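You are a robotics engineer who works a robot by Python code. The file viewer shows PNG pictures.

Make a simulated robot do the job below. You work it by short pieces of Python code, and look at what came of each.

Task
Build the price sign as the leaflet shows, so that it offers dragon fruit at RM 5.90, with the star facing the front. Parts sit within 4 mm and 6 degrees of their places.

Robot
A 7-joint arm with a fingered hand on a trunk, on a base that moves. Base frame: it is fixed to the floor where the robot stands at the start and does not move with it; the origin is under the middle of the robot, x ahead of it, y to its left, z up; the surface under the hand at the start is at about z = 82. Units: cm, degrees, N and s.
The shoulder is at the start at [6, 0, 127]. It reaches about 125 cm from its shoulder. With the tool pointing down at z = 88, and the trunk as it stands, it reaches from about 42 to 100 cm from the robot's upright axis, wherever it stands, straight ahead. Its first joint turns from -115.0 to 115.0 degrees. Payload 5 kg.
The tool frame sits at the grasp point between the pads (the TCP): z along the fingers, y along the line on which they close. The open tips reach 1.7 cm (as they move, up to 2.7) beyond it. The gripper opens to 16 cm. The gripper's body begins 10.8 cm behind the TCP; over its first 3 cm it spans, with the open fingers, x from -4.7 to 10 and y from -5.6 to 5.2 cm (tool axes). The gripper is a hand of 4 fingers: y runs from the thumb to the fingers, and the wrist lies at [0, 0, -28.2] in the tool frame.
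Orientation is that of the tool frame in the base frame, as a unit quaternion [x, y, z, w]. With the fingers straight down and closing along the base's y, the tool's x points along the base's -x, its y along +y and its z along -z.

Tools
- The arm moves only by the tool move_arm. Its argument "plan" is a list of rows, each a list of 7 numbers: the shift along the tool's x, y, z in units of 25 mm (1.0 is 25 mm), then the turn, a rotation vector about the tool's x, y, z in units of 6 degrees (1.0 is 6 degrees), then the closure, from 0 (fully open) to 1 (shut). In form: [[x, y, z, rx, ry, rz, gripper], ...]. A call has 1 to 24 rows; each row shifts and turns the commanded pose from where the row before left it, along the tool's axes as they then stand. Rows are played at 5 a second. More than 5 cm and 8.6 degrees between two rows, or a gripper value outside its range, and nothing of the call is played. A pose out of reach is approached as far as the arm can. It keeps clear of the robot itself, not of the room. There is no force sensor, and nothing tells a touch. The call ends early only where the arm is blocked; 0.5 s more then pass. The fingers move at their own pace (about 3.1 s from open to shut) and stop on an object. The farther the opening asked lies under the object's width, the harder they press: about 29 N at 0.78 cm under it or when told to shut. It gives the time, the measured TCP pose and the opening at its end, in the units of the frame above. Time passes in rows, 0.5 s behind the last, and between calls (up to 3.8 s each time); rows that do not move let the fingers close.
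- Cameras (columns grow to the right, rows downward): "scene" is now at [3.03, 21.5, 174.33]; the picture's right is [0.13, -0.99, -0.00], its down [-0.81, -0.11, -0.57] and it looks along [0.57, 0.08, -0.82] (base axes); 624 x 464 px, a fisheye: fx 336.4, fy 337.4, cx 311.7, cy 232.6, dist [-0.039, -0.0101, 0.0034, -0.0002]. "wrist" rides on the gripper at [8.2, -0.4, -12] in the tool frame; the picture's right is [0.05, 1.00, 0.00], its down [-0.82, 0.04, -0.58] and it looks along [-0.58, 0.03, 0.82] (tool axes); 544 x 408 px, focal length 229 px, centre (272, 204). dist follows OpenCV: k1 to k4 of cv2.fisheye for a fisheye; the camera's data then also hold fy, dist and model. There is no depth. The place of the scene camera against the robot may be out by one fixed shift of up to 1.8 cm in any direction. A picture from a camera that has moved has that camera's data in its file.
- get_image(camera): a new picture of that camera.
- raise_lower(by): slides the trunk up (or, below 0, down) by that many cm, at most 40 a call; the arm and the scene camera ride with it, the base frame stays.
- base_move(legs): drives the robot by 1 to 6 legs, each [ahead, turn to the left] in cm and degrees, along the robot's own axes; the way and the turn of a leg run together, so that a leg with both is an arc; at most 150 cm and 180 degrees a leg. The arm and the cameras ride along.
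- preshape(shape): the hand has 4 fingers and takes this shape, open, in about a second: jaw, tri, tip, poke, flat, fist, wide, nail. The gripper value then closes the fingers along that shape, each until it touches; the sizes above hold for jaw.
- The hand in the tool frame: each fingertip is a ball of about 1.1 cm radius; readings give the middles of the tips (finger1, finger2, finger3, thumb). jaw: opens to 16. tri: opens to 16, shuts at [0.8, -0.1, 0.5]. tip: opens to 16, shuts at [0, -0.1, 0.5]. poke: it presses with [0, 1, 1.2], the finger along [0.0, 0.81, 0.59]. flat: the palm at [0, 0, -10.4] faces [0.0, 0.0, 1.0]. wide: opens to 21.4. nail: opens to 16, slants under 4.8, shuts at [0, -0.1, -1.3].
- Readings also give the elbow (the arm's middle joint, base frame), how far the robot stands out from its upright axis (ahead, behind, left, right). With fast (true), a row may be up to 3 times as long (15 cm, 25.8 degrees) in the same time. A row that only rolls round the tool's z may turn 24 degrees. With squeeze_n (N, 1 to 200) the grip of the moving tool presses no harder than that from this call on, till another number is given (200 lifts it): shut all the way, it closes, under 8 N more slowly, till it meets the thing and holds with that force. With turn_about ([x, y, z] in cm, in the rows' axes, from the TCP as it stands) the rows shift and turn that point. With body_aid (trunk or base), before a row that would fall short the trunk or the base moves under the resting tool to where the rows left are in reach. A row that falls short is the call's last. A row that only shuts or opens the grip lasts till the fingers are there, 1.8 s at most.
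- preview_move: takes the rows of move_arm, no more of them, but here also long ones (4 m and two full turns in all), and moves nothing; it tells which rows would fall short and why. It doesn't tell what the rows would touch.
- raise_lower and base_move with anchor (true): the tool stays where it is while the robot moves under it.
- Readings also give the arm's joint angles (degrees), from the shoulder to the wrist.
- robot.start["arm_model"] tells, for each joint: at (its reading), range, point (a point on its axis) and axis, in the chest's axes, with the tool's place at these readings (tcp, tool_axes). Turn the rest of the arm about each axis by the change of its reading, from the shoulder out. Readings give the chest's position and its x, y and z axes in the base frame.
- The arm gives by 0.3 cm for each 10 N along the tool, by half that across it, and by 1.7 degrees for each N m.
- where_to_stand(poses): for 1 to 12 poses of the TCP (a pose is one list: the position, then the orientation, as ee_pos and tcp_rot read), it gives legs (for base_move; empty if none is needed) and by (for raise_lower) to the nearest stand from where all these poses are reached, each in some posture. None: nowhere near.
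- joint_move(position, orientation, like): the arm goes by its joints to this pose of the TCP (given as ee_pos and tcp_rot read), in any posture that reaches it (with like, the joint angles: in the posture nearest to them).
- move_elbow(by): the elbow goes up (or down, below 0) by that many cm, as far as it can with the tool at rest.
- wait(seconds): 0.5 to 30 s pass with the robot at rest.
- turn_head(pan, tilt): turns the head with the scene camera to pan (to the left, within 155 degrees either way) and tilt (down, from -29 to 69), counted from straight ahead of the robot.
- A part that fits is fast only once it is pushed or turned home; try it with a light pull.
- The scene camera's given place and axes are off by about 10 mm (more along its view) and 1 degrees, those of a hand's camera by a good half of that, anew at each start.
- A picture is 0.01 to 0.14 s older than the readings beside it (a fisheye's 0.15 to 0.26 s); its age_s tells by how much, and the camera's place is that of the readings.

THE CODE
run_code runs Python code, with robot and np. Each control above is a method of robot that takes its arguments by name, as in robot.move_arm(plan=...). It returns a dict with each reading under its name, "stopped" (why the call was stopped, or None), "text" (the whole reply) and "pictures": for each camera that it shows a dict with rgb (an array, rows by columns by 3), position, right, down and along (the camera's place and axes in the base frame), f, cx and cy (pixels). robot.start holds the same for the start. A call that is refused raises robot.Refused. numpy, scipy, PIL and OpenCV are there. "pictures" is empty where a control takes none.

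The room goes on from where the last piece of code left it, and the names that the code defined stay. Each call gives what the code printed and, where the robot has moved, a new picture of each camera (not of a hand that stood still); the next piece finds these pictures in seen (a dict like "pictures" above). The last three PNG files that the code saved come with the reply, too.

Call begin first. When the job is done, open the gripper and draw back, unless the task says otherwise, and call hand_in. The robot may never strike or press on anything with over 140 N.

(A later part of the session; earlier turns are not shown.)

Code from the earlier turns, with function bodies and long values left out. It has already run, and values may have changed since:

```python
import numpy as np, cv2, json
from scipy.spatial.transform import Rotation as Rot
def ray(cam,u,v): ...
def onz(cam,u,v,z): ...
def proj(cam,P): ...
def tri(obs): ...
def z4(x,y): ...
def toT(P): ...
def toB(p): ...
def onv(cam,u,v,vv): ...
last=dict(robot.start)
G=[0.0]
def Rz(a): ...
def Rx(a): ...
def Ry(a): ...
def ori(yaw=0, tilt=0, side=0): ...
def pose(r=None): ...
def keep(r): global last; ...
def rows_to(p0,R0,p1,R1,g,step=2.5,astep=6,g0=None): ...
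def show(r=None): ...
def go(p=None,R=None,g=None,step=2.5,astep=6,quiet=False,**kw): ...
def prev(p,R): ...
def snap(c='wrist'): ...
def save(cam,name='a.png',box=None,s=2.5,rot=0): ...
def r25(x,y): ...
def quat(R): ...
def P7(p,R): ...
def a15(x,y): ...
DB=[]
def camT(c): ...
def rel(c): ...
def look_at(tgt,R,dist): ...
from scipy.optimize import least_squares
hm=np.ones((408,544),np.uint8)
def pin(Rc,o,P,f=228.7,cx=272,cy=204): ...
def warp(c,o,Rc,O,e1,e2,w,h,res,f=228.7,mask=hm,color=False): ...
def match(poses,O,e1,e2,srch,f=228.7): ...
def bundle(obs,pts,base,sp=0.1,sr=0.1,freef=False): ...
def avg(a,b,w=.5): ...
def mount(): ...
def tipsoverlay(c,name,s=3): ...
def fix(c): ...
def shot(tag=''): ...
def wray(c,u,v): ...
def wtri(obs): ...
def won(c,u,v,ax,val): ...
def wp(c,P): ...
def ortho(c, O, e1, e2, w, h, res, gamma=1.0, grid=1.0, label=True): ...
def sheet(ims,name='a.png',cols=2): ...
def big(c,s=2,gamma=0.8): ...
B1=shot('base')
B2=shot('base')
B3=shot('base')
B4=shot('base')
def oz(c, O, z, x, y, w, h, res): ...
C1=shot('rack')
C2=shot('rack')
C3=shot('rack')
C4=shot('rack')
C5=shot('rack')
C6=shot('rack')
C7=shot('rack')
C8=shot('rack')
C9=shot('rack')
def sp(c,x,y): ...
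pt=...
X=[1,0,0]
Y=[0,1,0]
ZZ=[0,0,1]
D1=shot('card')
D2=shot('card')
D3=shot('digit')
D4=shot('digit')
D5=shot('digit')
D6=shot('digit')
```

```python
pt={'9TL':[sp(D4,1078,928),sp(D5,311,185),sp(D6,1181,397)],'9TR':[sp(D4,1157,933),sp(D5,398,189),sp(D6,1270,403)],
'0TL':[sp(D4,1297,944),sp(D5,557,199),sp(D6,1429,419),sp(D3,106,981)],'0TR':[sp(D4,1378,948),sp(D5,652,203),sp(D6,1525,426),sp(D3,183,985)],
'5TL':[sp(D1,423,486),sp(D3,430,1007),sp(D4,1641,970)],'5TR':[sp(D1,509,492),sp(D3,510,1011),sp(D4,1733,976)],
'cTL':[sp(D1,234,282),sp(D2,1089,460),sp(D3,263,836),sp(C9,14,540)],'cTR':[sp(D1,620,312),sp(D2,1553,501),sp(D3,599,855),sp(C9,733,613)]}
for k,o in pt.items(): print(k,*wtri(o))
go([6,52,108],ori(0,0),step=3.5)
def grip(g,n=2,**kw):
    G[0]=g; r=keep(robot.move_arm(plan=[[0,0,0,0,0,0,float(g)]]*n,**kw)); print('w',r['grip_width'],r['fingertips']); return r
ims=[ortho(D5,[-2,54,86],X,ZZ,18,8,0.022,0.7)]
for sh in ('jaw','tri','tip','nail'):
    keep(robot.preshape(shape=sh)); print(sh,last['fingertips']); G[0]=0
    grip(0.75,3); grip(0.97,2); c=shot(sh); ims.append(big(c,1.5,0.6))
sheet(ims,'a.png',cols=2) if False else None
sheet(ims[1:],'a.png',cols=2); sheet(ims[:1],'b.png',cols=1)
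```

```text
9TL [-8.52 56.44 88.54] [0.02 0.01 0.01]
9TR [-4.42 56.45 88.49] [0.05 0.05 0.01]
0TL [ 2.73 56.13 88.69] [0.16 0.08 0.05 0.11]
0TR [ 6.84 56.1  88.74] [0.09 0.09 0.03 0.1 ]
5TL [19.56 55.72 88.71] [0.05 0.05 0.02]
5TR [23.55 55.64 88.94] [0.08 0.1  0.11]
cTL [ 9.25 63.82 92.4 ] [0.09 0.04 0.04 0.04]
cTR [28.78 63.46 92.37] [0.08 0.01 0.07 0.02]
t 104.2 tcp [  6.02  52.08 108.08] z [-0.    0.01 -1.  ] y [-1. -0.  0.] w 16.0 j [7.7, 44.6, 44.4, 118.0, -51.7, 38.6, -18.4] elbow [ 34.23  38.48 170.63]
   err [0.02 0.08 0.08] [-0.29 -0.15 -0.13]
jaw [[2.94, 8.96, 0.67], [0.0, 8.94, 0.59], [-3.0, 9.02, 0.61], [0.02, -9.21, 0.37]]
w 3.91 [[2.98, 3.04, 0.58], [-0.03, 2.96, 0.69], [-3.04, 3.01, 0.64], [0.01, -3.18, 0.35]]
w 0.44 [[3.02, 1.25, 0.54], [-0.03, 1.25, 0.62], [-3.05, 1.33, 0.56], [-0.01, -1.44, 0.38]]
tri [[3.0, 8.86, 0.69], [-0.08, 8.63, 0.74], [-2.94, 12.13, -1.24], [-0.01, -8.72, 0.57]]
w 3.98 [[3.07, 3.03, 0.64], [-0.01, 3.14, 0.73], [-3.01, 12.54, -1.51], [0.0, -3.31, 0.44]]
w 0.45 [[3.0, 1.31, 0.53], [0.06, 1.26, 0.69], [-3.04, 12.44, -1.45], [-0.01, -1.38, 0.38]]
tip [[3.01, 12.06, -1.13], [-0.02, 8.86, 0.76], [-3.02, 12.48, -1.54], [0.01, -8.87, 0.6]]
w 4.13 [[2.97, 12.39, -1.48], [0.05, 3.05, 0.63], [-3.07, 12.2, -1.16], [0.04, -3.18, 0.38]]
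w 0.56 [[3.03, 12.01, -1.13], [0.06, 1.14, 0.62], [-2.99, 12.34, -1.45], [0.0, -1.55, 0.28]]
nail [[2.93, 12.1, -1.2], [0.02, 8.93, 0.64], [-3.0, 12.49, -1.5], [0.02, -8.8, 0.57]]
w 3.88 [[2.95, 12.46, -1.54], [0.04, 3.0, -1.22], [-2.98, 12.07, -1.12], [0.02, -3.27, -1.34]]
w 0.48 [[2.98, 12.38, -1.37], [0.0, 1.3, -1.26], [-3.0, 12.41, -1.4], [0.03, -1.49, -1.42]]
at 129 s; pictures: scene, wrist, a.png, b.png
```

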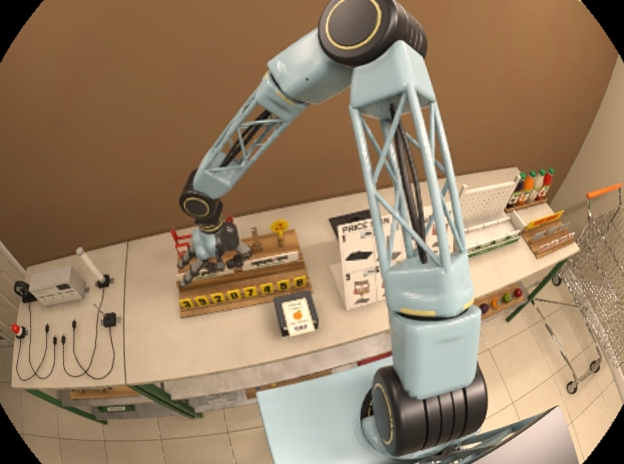

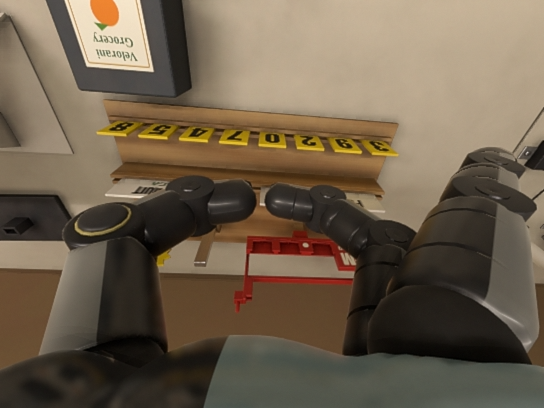

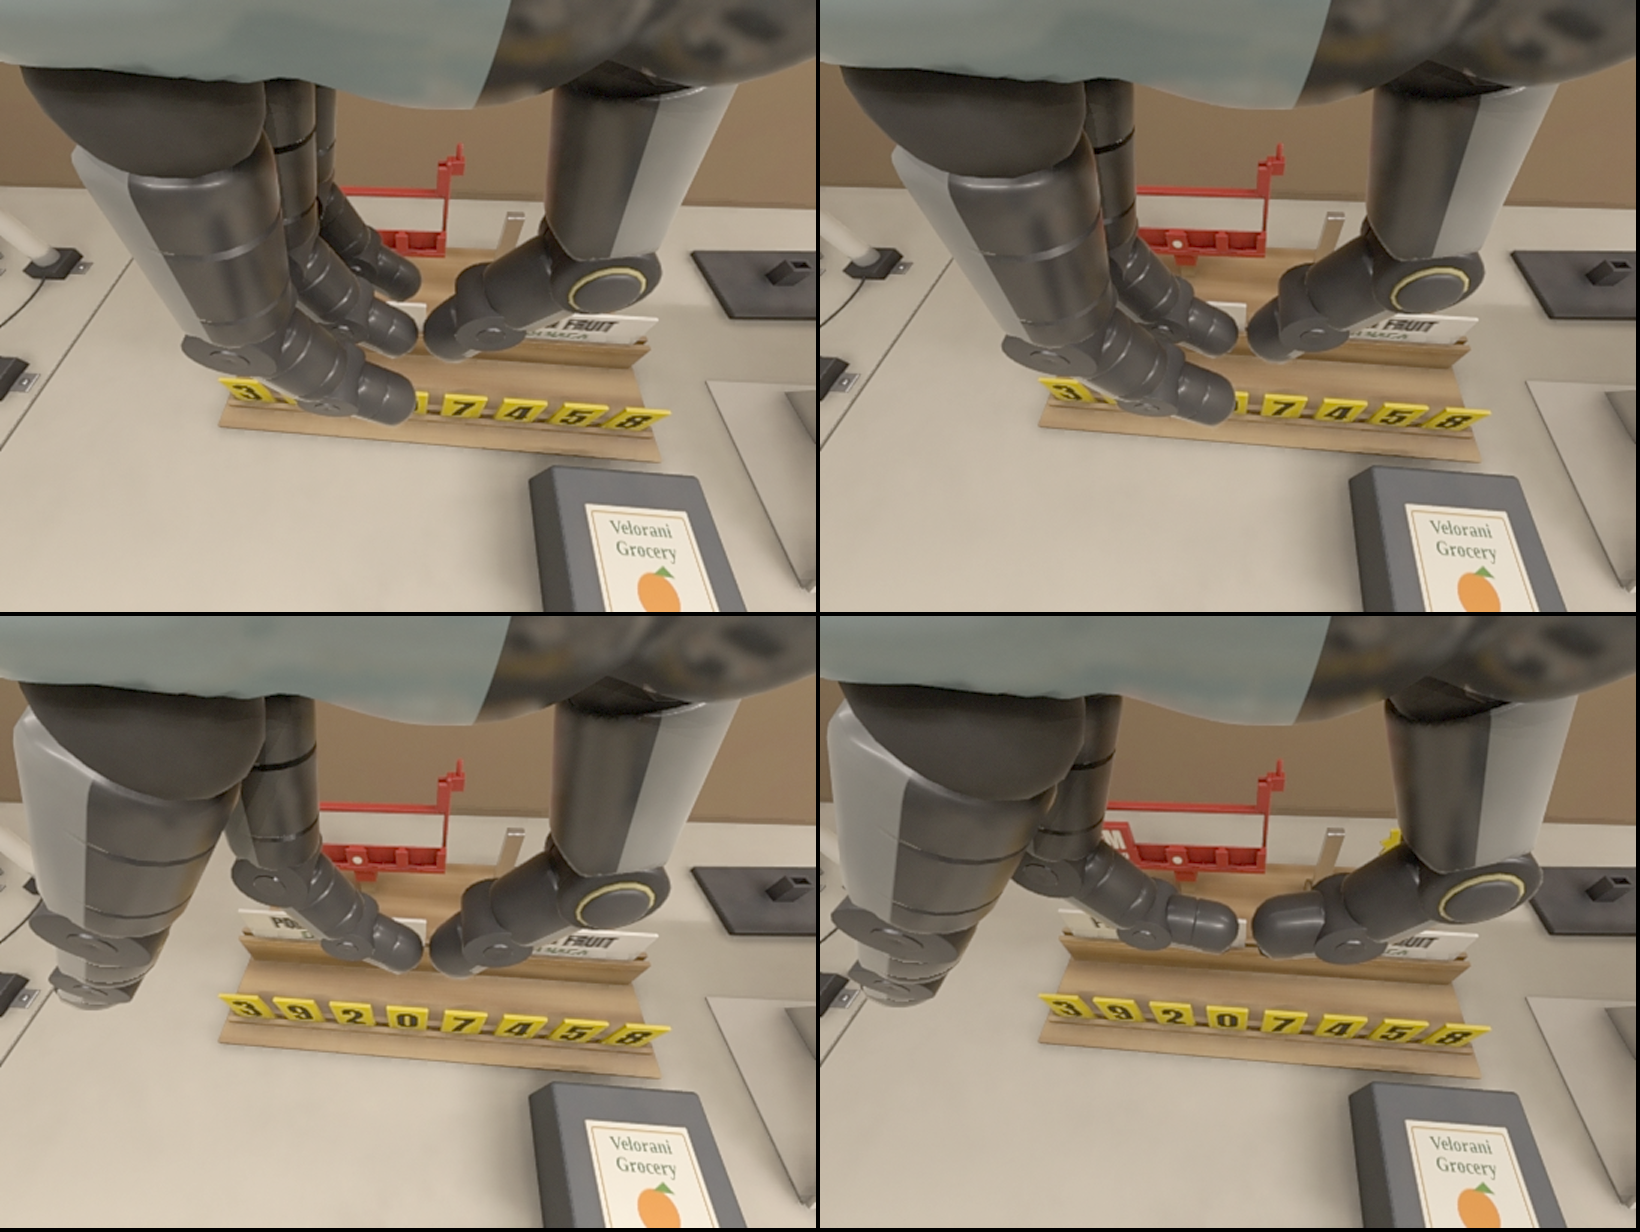

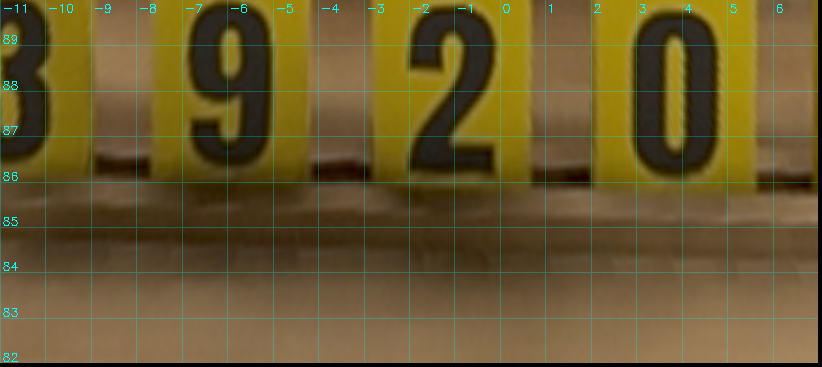

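```python
def toolcam(c):
    d=dict(c); d['o'],d['Rc']=mount(); return d
hs={c['tag']:c for c in DB if c['tag'] in('jaw','tri','tip','nail')}
sheet([ortho(toolcam(hs[k]),[0,0,-3],[0,1,0],[0,0,-1],22,13,0.02,0.55) for k in ('tip','nail')],'a.png',cols=1)
sheet([ortho(D5,[-2,56.3,86],X,ZZ,18,8,0.014,0.7),ortho(D3,[19,63.65,89],X,ZZ,22,9,0.016,0.7)],'b.png',cols=1)
# rack board and counter heights
print(wtri([sp(D4,970,1019),sp(D6,1061,465)]),wtri([sp(D1,633,577),sp(D3,643,1133)]),wtri([sp(C1,1419,384),sp(C2,643,1065),sp(C9,591,322),sp(D1,575,164)]))
```

```text
(array([-16.07,  53.8 ,  82.31]), array([0.02, 0.02])) (array([30.84, 52.69, 82.88]), array([0.03, 0.03])) (array([31.59, 81.64, 82.49]), array([0.04, 0.03, 0.09, 0.1 ]))
at 129 s; pictures: a.png, b.png
```

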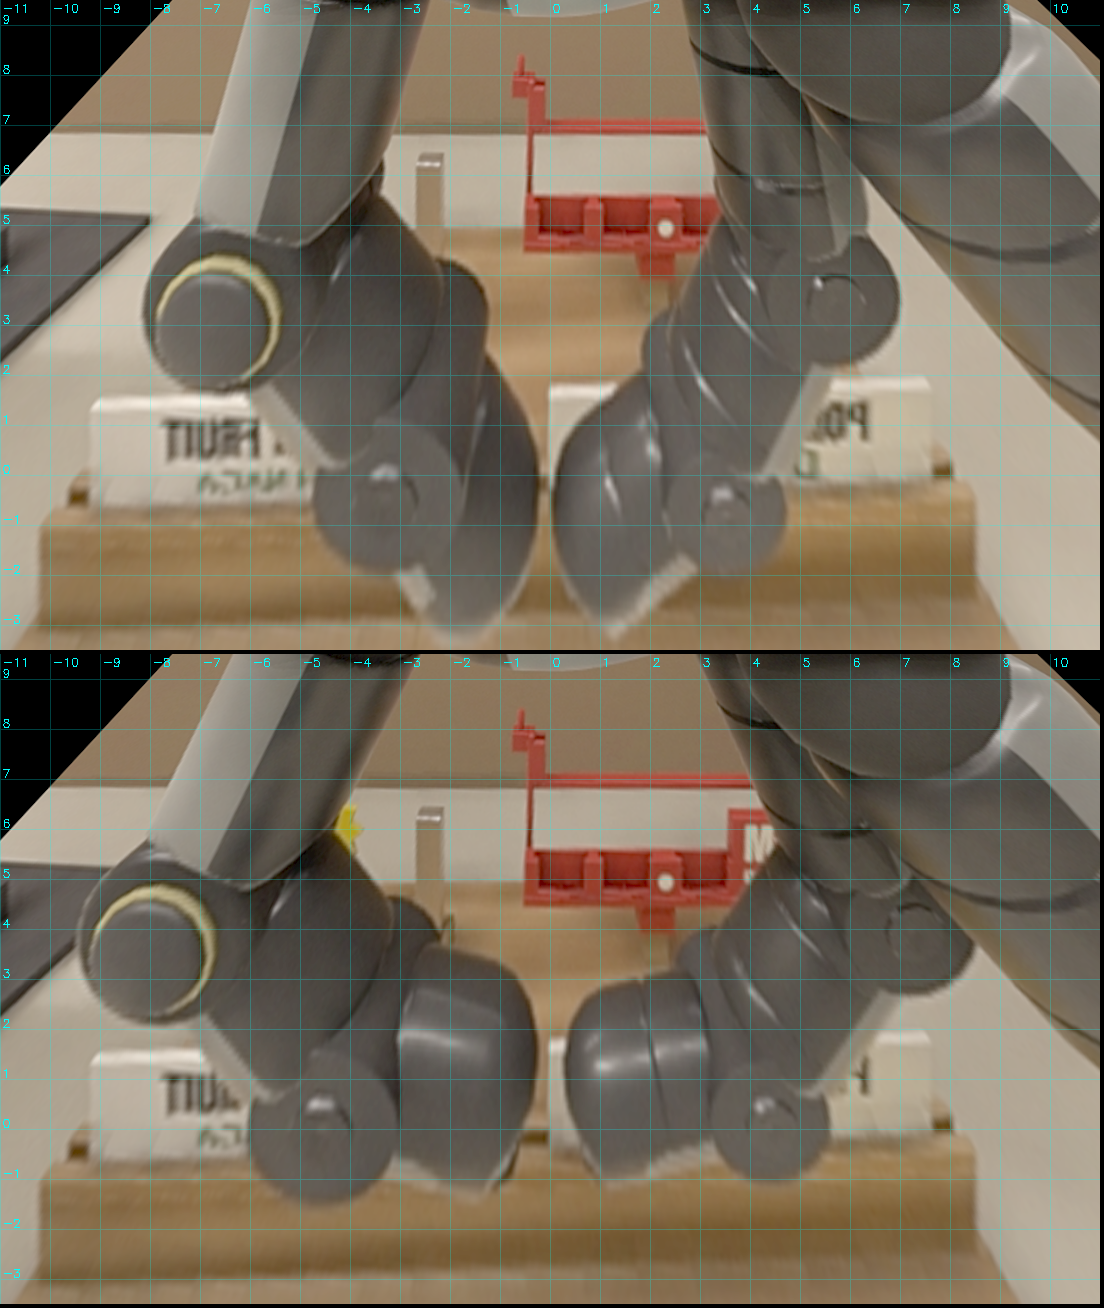

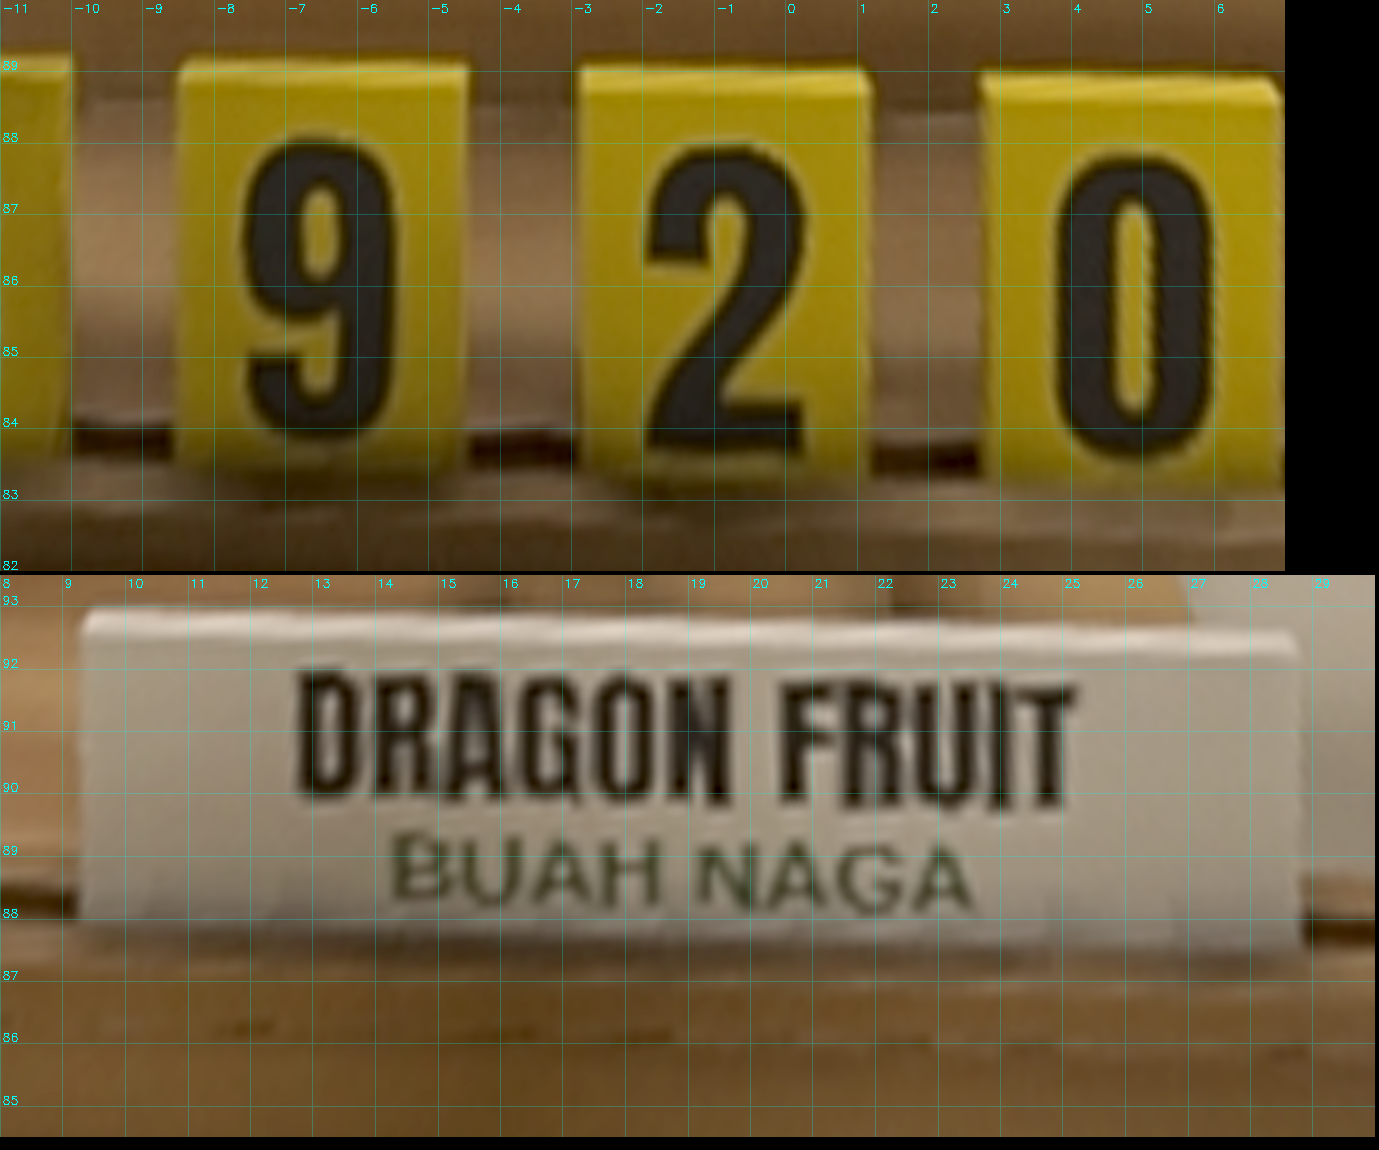

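```python
from scipy.ndimage import map_coordinates
def edge_samples(boxes,ds=0.25,concave=False):
    B=np.array(boxes,float).reshape(-1,3,2); S=[]
    for bi,b in enumerate(B):
        for ax in range(3):
            a1,a2=[k for k in range(3) if k!=ax]; L=b[ax,1]-b[ax,0]; n=max(1,int(L/ds))
            for s1 in(0,1):
                for s2 in(0,1):
                    for k in range(n):
                        fr=np.zeros(3);fr[ax]=(k+.5)/n if n>1 else .5;fr[a1]=s1;fr[a2]=s2
                        if n>3 and min(fr[ax],1-fr[ax])*L<0.12: continue
                        S.append((bi,ax,*fr))
    S=np.array(S);P=spts(B,S);ax=S[:,1].astype(int);cnt=np.zeros(len(S));I=np.eye(3)
    e1=I[(ax+1)%3];e2=I[(ax+2)%3]
    for u in(-1,1):
        for v in(-1,1):
            Q=P+0.04*(u*e1+v*e2)
            cnt+=((Q[:,None]>B[None,:,:,0])&(Q[:,None]<B[None,:,:,1])).all(2).any(1)
    return S[(cnt==1)|((cnt==3)&concave)]
def spts(B,S):
    B=np.array(B,float).reshape(-1,3,2); b=B[S[:,0].astype(int)]
    return b[:,:,0]+S[:,2:]*(b[:,:,1]-b[:,:,0])
def hidden(B,P,o,eps=0.015):
    B=np.array(B,float).reshape(-1,3,2); d=o-P; d=np.where(np.abs(d)<1e-9,1e-9,d)
    t0=(B[None,:,:,0]+eps-P[:,None])/d[:,None];t1=(B[None,:,:,1]-eps-P[:,None])/d[:,None]
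    tn_=np.minimum(t0,t1).max(2);tf=np.maximum(t0,t1).min(2)
    return ((tn_<tf)&(tf>0)&(tn_<1)).any(1)
def search(img,uv,nr,R,thr=4):
    ts=np.arange(-R-1,R+1.01,0.25); Q=uv[:,None]+ts[None,:,None]*nr[:,None]; tg=np.stack([-nr[:,1],nr[:,0]],1)
    prof=0
    for k in(-1,0,1):
        q=Q+k*tg[:,None]*.8
        prof=prof+np.stack([map_coordinates(img[...,ch],[q[...,1],q[...,0]],order=1,mode='nearest') for ch in range(3)],-1)/3
    g=np.linalg.norm(prof[:,4:]-prof[:,:-4],axis=2); t=ts[2:-2]
    ism=np.zeros_like(g,bool); ism[:,1:-1]=(g[:,1:-1]>=g[:,:-2])&(g[:,1:-1]>g[:,2:])
    sc=np.where(ism&(g>thr),np.sqrt(g)*np.exp(-.5*(t/(0.8*R))**2),0); k=sc.argmax(1); ok=sc.max(1)>0; k=np.clip(k,1,len(t)-2); i=np.arange(len(uv))
    den=g[i,k-1]-2*g[i,k]+g[i,k+1]; off=t[k]+.25*.5*(g[i,k-1]-g[i,k+1])/np.where(den<-1e-6,den,-1e9)
    return off,ok,g[i,k]
def p2T(x): return Rot.from_rotvec(np.radians(x[3:6])).as_matrix(),np.array(x[:3])
def efit(cams,boxf,x0,sig,masks=None,Rs=(4,2.5,1.5,1.2),camsig=(0.04,0.04),ds=0.25,occ=None,sel=None,verbose=True,thr=4):
    # x=[pos3,rotvec deg3,dims...]; sig: prior sd (0 = fixed)
    x0=np.array(x0,float);sig=np.array(sig,float);fr=np.where(sig>0)[0];N=len(cams);nc=6*N if camsig else 0
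    y=np.zeros(len(fr)+nc);S=edge_samples(boxf(x0[6:]),ds)
    if sel is not None: S=S[sel(spts(boxf(x0[6:]),S),S)]
    imgs=[cv2.GaussianBlur(c['rgb'].astype(np.float32),(0,0),0.5) for c in cams]
    def un(y):
        x=x0.copy();x[fr]+=y[:len(fr)]*sig[fr];ps=[]
        for i,c in enumerate(cams):
            if camsig:
                d=y[len(fr)+6*i:len(fr)+6*i+6]; ps.append((c['o']+d[:3]*camsig[0],Rot.from_rotvec(np.radians(d[3:]*camsig[1])).as_matrix()@c['Rc']))
            else: ps.append((c['o'],c['Rc']))
        return x,ps
    for Rr in Rs:
        x,ps=un(y);R,t=p2T(x);B=boxf(x[6:]);P=spts(B,S);D=np.eye(3)[S[:,1].astype(int)];M=[]
        for i,(o,Rc) in enumerate(ps):
            vis=~hidden(B,P,R.T@(o-t));Pw=P@R.T+t
            if occ:
                for Bo,Ro,to in occ: vis&=~hidden(Bo,(Pw-to)@Ro,Ro.T@(o-to),-0.12)
            vis&=((Pw-o)@Rc[:,2])>1
            uv=pin(Rc,o,Pw);tg=pin(Rc,o,Pw+0.05*D@R.T)-uv;ln=np.linalg.norm(tg,axis=1);tg/=np.maximum(ln,1e-9)[:,None];nr=np.stack([-tg[:,1],tg[:,0]],1)
            vis&=(uv[:,0]>3)&(uv[:,0]<540)&(uv[:,1]>3)&(uv[:,1]<404)
            m=hm if masks is None else masks[i] if isinstance(masks,list) else masks
            vis&=m[np.clip(uv[:,1].astype(int),0,407),np.clip(uv[:,0].astype(int),0,543)]>0
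            k=np.where(vis)[0];off,ok,g=search(imgs[i],uv[k],nr[k],Rr,thr);k=k[ok]
            w=np.minimum(1,g[ok]/25)*np.sqrt(np.minimum(1,ln[k]/0.05*ds/3))
            M.append((k,uv[k]+off[ok,None]*nr[k],nr[k],w))
        def res(y):
            x,ps=un(y);R,t=p2T(x);Pw=spts(boxf(x[6:]),S)@R.T+t
            r=np.concatenate([((pin(Rc,o,Pw[k])-q)*n_).sum(1)*w for (o,Rc),(k,q,n_,w) in zip(ps,M)])/(0.25*Rr)
            r=np.sign(r)*np.sqrt(np.log1p(r*r))
            return np.concatenate([r*0.7,y])
        s=least_squares(res,y,max_nfev=15);y=s.x
    x,ps=un(y);R,t=p2T(x);Pw=spts(boxf(x[6:]),S)@R.T+t
    rr=np.concatenate([((pin(Rc,o,Pw[k])-q)*n_).sum(1) for (o,Rc),(k,q,n_,w) in zip(ps,M)])
    sd=np.zeros(len(x));sd[fr]=np.sqrt(np.diag(np.linalg.inv(s.jac.T@s.jac)))[:len(fr)]*sig[fr]
    if verbose: print('fit',x,'\n sd',sd,'n',len(rr),'mad px %.2f'%np.median(np.abs(rr)))
    return x,[dict(c,o=o,Rc=Rc) for c,(o,Rc) in zip(cams,ps)]
def overlay(c,items,s=5,pad=12,gamma=0.65,box=None,maxw=880,flip=True):
    pts_=[]
    for j,(B,R,t) in enumerate(items):
        S=edge_samples(B,0.12);P=spts(B,S);Pw=P@R.T+t;vis=((Pw-c['o'])@c['Rc'][:,2])>1
        for Bo,Ro,to in items: vis&=~hidden(Bo,(Pw-to)@Ro,Ro.T@(c['o']-to))
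        pts_.append(wp(c,Pw[vis]))
    if box is None:
        a=pts_[0];box=(max(0,int(a[:,0].min()-pad)),max(0,int(a[:,1].min()-pad)),min(544,int(a[:,0].max()+pad)),min(408,int(a[:,1].max()+pad)))
    x0,y0,x1,y1=box;s=min(s,maxw/max(x1-x0,y1-y0))
    im=cv2.resize(c['rgb'][y0:y1,x0:x1],None,fx=s,fy=s,interpolation=cv2.INTER_CUBIC)
    im=np.clip((im/255.)**gamma*255,0,255).astype(np.uint8)
    for j,a in enumerate(pts_):
        for u,v in (a-[x0,y0]+.5)*s-.5:
            if 0<=u<im.shape[1]-1 and 0<=v<im.shape[0]-1: im[int(round(v)),int(round(u)):int(round(u))+2]=[(0,255,0),(0,255,255),(255,0,255),(0,0,255)][j%4]
    return np.ascontiguousarray(im[::-1,::-1]) if flip else im
def tube(ow,od,iw,idp,z0,z1,cx=0,cy=0):
    return [(cx-ow/2,cx-iw/2,cy-od/2,cy+od/2,z0,z1),(cx+iw/2,cx+ow/2,cy-od/2,cy+od/2,z0,z1),(cx-ow/2,cx+ow/2,cy-od/2,cy-idp/2,z0,z1),(cx-ow/2,cx+ow/2,cy+idp/2,cy+od/2,z0,z1)]
def basef(d): # origin: middle of the socket rim
    L,W,h,th,ow,od,iw,idp=d
    return [(-L/2,L/2,-W/2,W/2,-h-th,-h)]+tube(ow,od,iw,idp,-h,0)
xb,cb=efit([B1,B2,B3,B4],basef,[55.05,77.4,86.5,0,0,2.5,18,12,3.4,1,2.7,2.0,2.0,1.3],[.3,.3,.3,0,0,1,1,1,.5,.3,.2,.2,.2,.2],Rs=(8,5,3,2,1.5,1.2),thr=2.5)
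sheet([overlay(c,[(basef(xb[6:]),*p2T(xb))],gamma=0.5,maxw=800) for c in cb])
```

```text
fit [55.07 77.4  86.45  0.    0.    2.33 18.1  12.    3.53  0.05  2.75  1.32  2.08  1.31] 
 sd [0.02 0.02 0.05 0.   0.   0.03 0.04 0.03 0.02 0.02 0.02 0.01 0.02 0.01] n 1771 mad px 0.13
at 129 s; pictures: a.png
```

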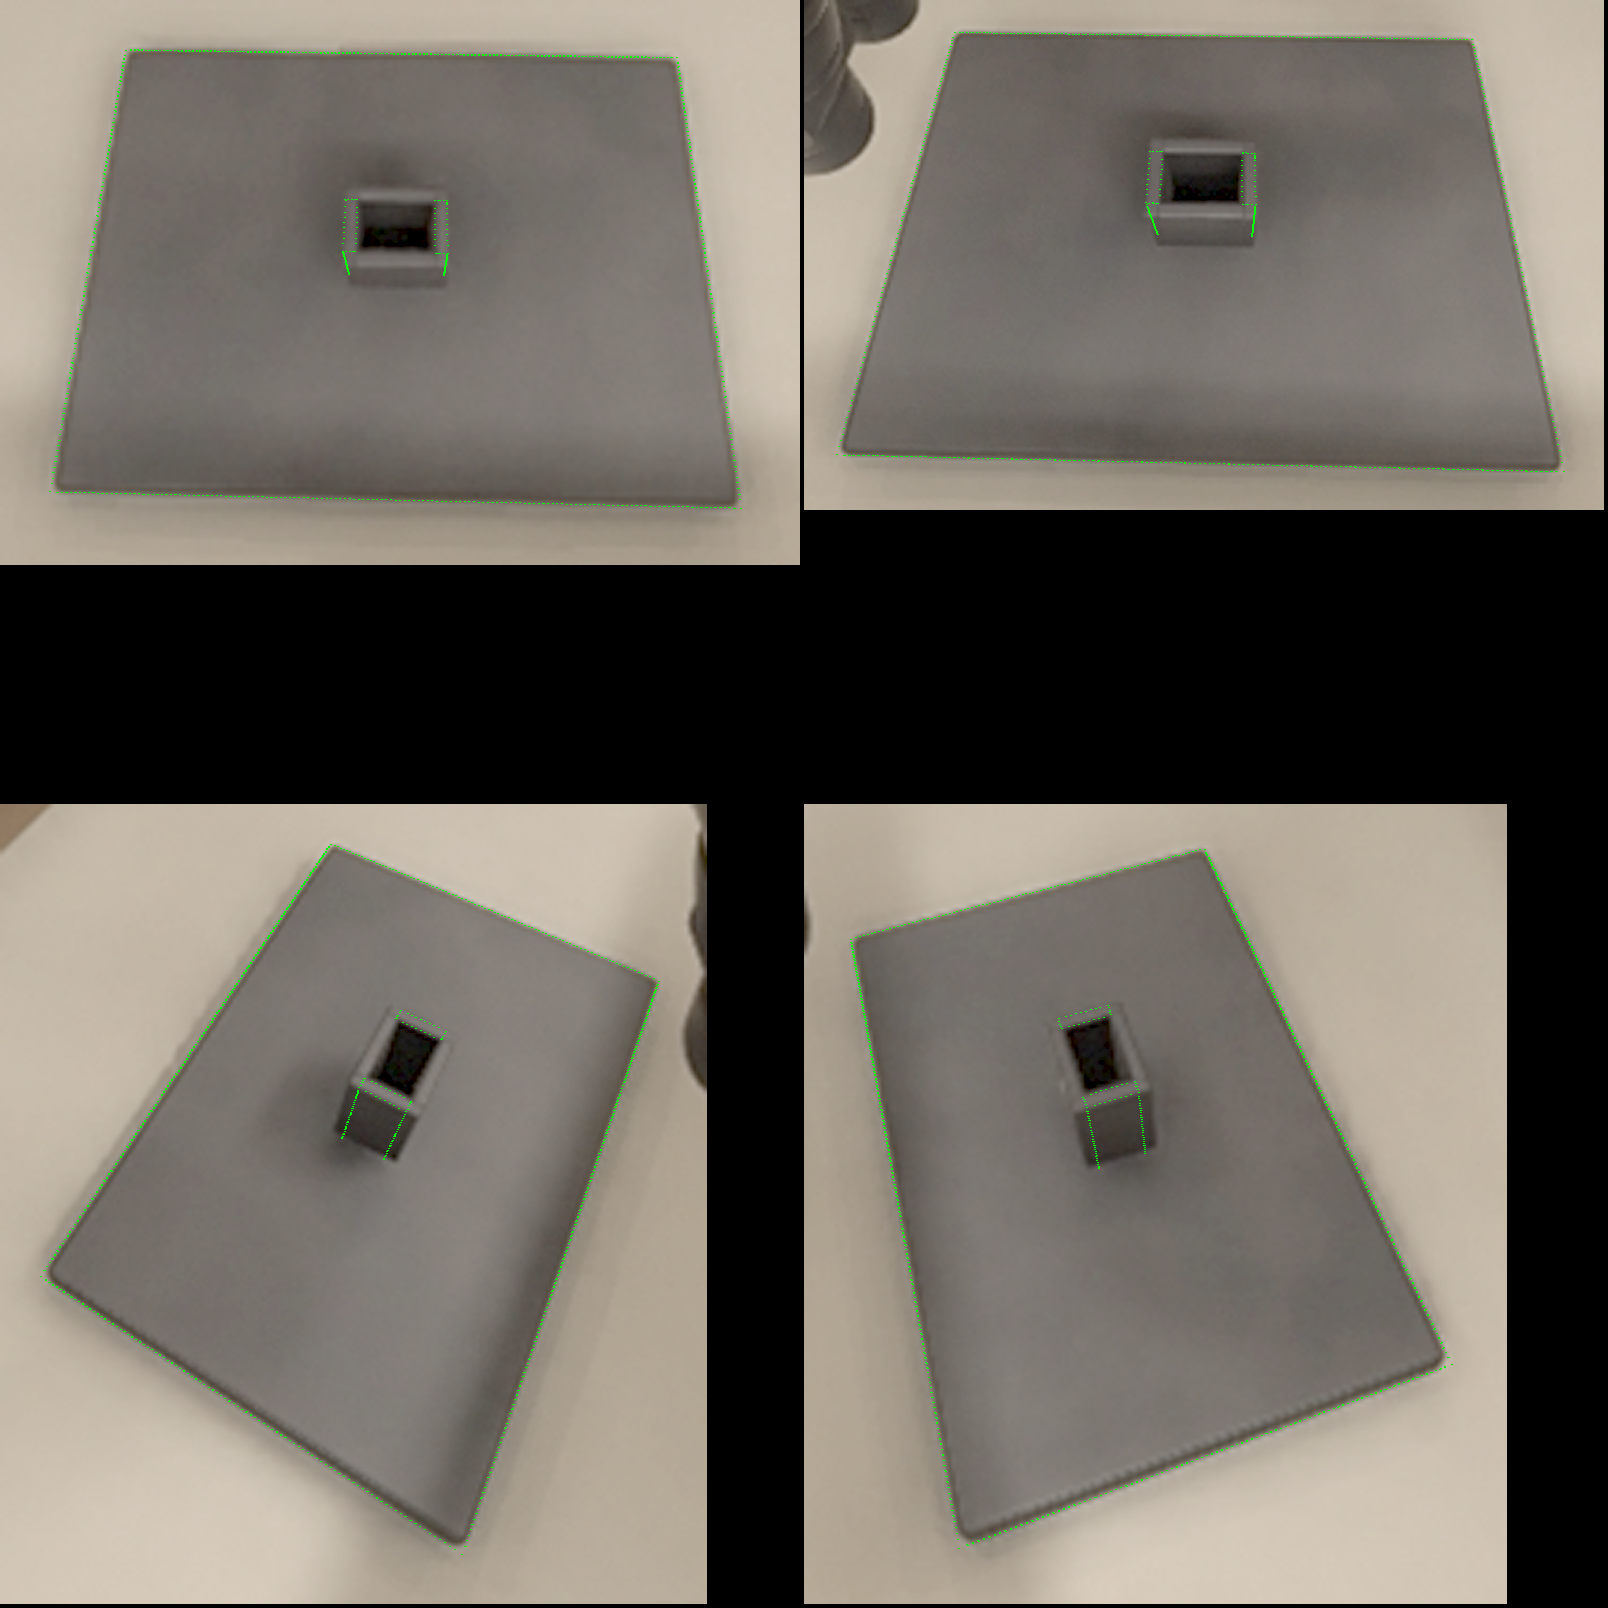

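```python
BD=[18.05,12.0,3.5,0.05,2.75,2.0,2.05,1.32]; XB=np.array([55.07,77.4,86.45,0,0,2.33])
def postf(d): # origin: middle of the top face
    w,t,L=d; return [(-w/2,w/2,-t/2,t/2,-L,0)]
cams=[C1,C2,C5,C9,C6,C8,D1,D2]
xp,cp=efit(cams,postf,[15.95,75.44,94.73,0,0,-1.4,1.85,1.15,12],[.2,.2,.2,1,1,3,.1,.1,0],Rs=(2.5,2,1.5,1.2),sel=lambda P,S:P[:,2]>-9,ds=0.15)
sheet([overlay(c,[(postf([*xp[6:8],9.5]),*p2T(xp))],s=7,maxw=600) for c in cp],'a.png',cols=4)
def framef(d): # origin: middle of the socket mouth; x right, y back
    hs,tp,yf,yb,hp,hrm,yc,zb,zt,hw,ow,od=d
    B=tube(ow,od,2.05,1.32,0,hs)
    B+=[(-hw,hw,yf,yb,hs,hs+tp)]
    z0=hs+tp
    B+=[(-hw,-5.4,yf,yf+1.05,z0,hrm),(-5.4,hw-.15,yf+.8,yf+1.05,z0,hp),(-1.25,.55,yf,yf+1.05,z0,hp),(4.7,5.35,yf,yf+1.05,z0,hp),(9.5,hw-.15,yf,yf+1.05,z0,hp)]
    B+=[(a,b,yf,yf+.22,z0,hp) for a,b in[(-5.4,-5.1),(-1.55,.85),(4.4,5.65),(9.2,9.6)]]
    B+=[(-9.85,9.85,yc-.57,yc+.57,zb-.5,zb)]
    for s_ in(-1,1):
        def xr(a,b): return (min(s_*a,s_*b),max(s_*a,s_*b))
        B+=[(*xr(9.85,10.35),yc-.7,yc+.7,z0,zt),(*xr(8.9,9.85),yc-.7,yc-.28,zb,zt-.5),(*xr(8.9,9.85),yc+.28,yc+.7,zb,zt-.5)]
    B+=[(10.35,11.55,yc-.55,yc+.55,zt-1.55,zt)]
    return B
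cams=[C3,C4,C5,C6,C7,C8,C2,D6,C9]
xf,cf=efit(cams,framef,[-2.02,75.6,86.05,0,0,-1.0,2.95,.8,-1.72,1.85,6.6,9.6,1.35,10.95,14.7,10.4,2.7,2.0],[.2,.05,.05,2,2,2,.2,0,.2,.2,.2,.2,.2,.2,.2,.1,.1,0],Rs=(3,2,1.5,1.2),ds=0.3)
sheet([overlay(c,[(framef(xf[6:]),*p2T(xf))],s=5,maxw=900) for c in (cf[0],cf[2],cf[3],cf[4],cf[5],cf[6])],'b.png',cols=2)
```

```text
fit [15.93 75.44 94.76 -0.14 -0.05 -1.08  1.94  1.1  12.  ] 
 sd [0.02 0.02 0.03 0.12 0.11 0.34 0.01 0.01 0.  ] n 1445 mad px 0.23
fit [-1.91 75.68 86.08 -0.42 -1.03 -1.1   2.91  0.8  -1.84  1.86  6.42  9.57  1.16 10.87 14.43 10.43  2.71  2.  ] 
 sd [0.02 0.02 0.03 0.04 0.03 0.02 0.02 0.   0.02 0.02 0.02 0.02 0.02 0.02 0.03 0.01 0.02 0.  ] n 5580 mad px 0.34
at 129 s; pictures: b.png
```

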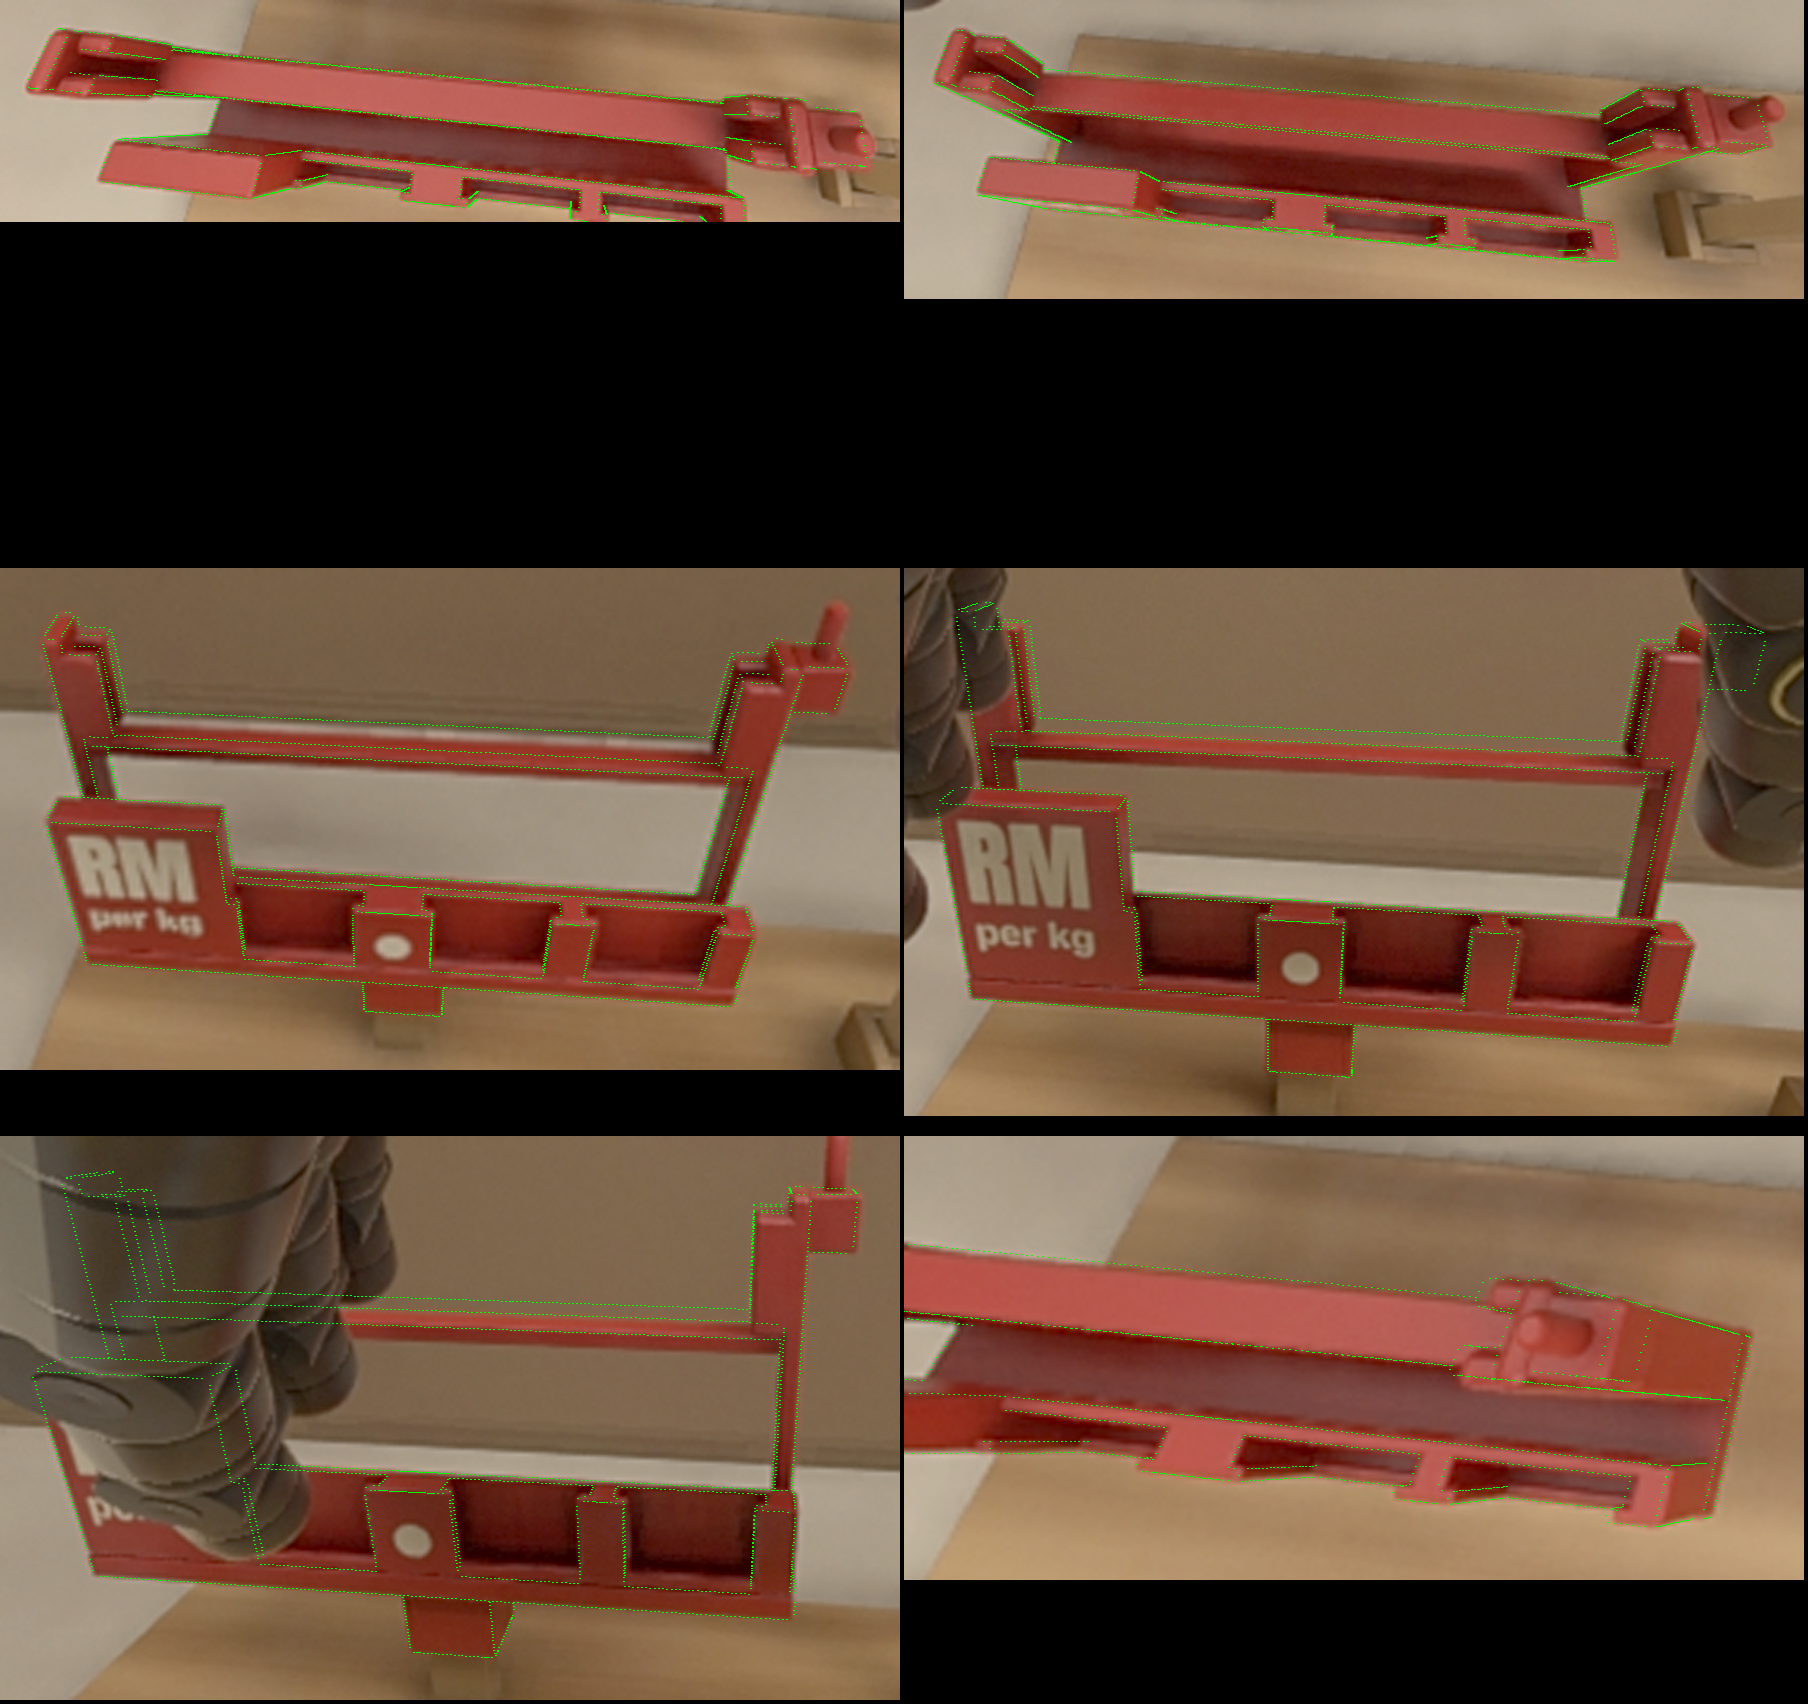

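```python
FN='hs tp yf yb hp hrm yc zb zt hw ow od p1 p2 p3 pw lip ylip yback ywall bw bt uw ui sl gap lw'.split()
def framef(d):
    hs,tp,yf,yb,hp,hrm,yc,zb,zt,hw,ow,od,p1,p2,p3,pw,lip,ylip,yback,ywall,bw,bt,uw,ui,sl,gap,lw=d
    B=tube(ow,od,2.08,1.32,0,hs)
    B+=[(-hw,hw,yf,yb,hs,hs+tp)]
    z0=hs+tp;h=pw/2
    B+=[(-hw,p1-h,yf,ywall,z0,hrm),(p1-h,hw-.1,yback,ywall,z0,hp),(p1+h,p2-h,yf,ywall,z0,hp),(p2+h,p3-h,yf,ywall,z0,hp),(p3+h,hw-.1,yf,ywall,z0,hp)]
    B+=[(a,b,yf,ylip,z0,hp) for a,b in[(p1-h,p1-h+lip),(p1+h-lip,p2-h+lip),(p2+h-lip,p3-h+lip),(p3+h-lip,p3+h+.1)]]
    B+=[(-ui,ui,yc-bw/2,yc+bw/2,zb-bt,zb)]
    for s_ in(-1,1):
        def xr(a,b): return (min(s_*a,s_*b),max(s_*a,s_*b))
        B+=[(*xr(ui,ui+.5),yc-uw/2,yc+uw/2,z0,zt),(*xr(ui-lw,ui),yc-uw/2,yc-gap/2,zb,zt-sl),(*xr(ui-lw,ui),yc+gap/2,yc+uw/2,zb,zt-sl)]
    B+=[(ui+.5,ui+1.7,yc-.55,yc+.55,zt-1.55,zt)]
    return B
d0=[2.91,.8,-1.84,1.86,6.42,9.57,1.16,10.35,14.43,10.43,2.71,2.0,-3.35,2.65,7.45,4.15,.3,-1.6,-1.03,-.78,1.15,.5,1.4,9.87,.5,.56,.93]
sg=[.1,.1,.1,.1,.1,.1,.1,.2,.1,.1,.1,.05]+[.1]*15
cams=[C3,C4,C5,C6,C7,C8,C2,D6,C9,C1]
xf,cf=efit(cams,framef,list(xf[:6])+d0,[.1,.03,.03,1,1,1]+sg,Rs=(2.5,1.8,1.3,1.0),ds=0.3,verbose=False)
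print(xf[:6],dict(zip(FN,np.round(xf[6:],2).tolist())))
FD=xf[6:].copy();XF=xf[:6].copy()
sheet([overlay(c,[(framef(xf[6:]),*p2T(xf))],s=7,maxw=1500) for c in (cf[2],cf[3])],'b.png',cols=1)
sheet([overlay(c,[(postf([*xp[6:8],9.5]),*p2T(xp))],s=7,maxw=420) for c in cp],'a.png',cols=4)
```

```text
[-1.94 75.7  86.06 -0.08 -1.06 -1.15] {'hs': 2.92, 'tp': 0.76, 'yf': -1.81, 'yb': 1.79, 'hp': 6.42, 'hrm': 9.61, 'yc': 1.2, 'zb': 10.41, 'zt': 14.42, 'hw': 10.43, 'ow': 2.74, 'od': 1.94, 'p1': -3.31, 'p2': 2.67, 'p3': 7.55, 'pw': 4.16, 'lip': 0.34, 'ylip': -1.78, 'yback': -0.99, 'ywall': -0.75, 'bw': 1.03, 'bt': 0.49, 'uw': 1.52, 'ui': 9.88, 'sl': 0.62, 'gap': 0.55, 'lw': 0.89}
at 129 s; pictures: b.png, a.png
```

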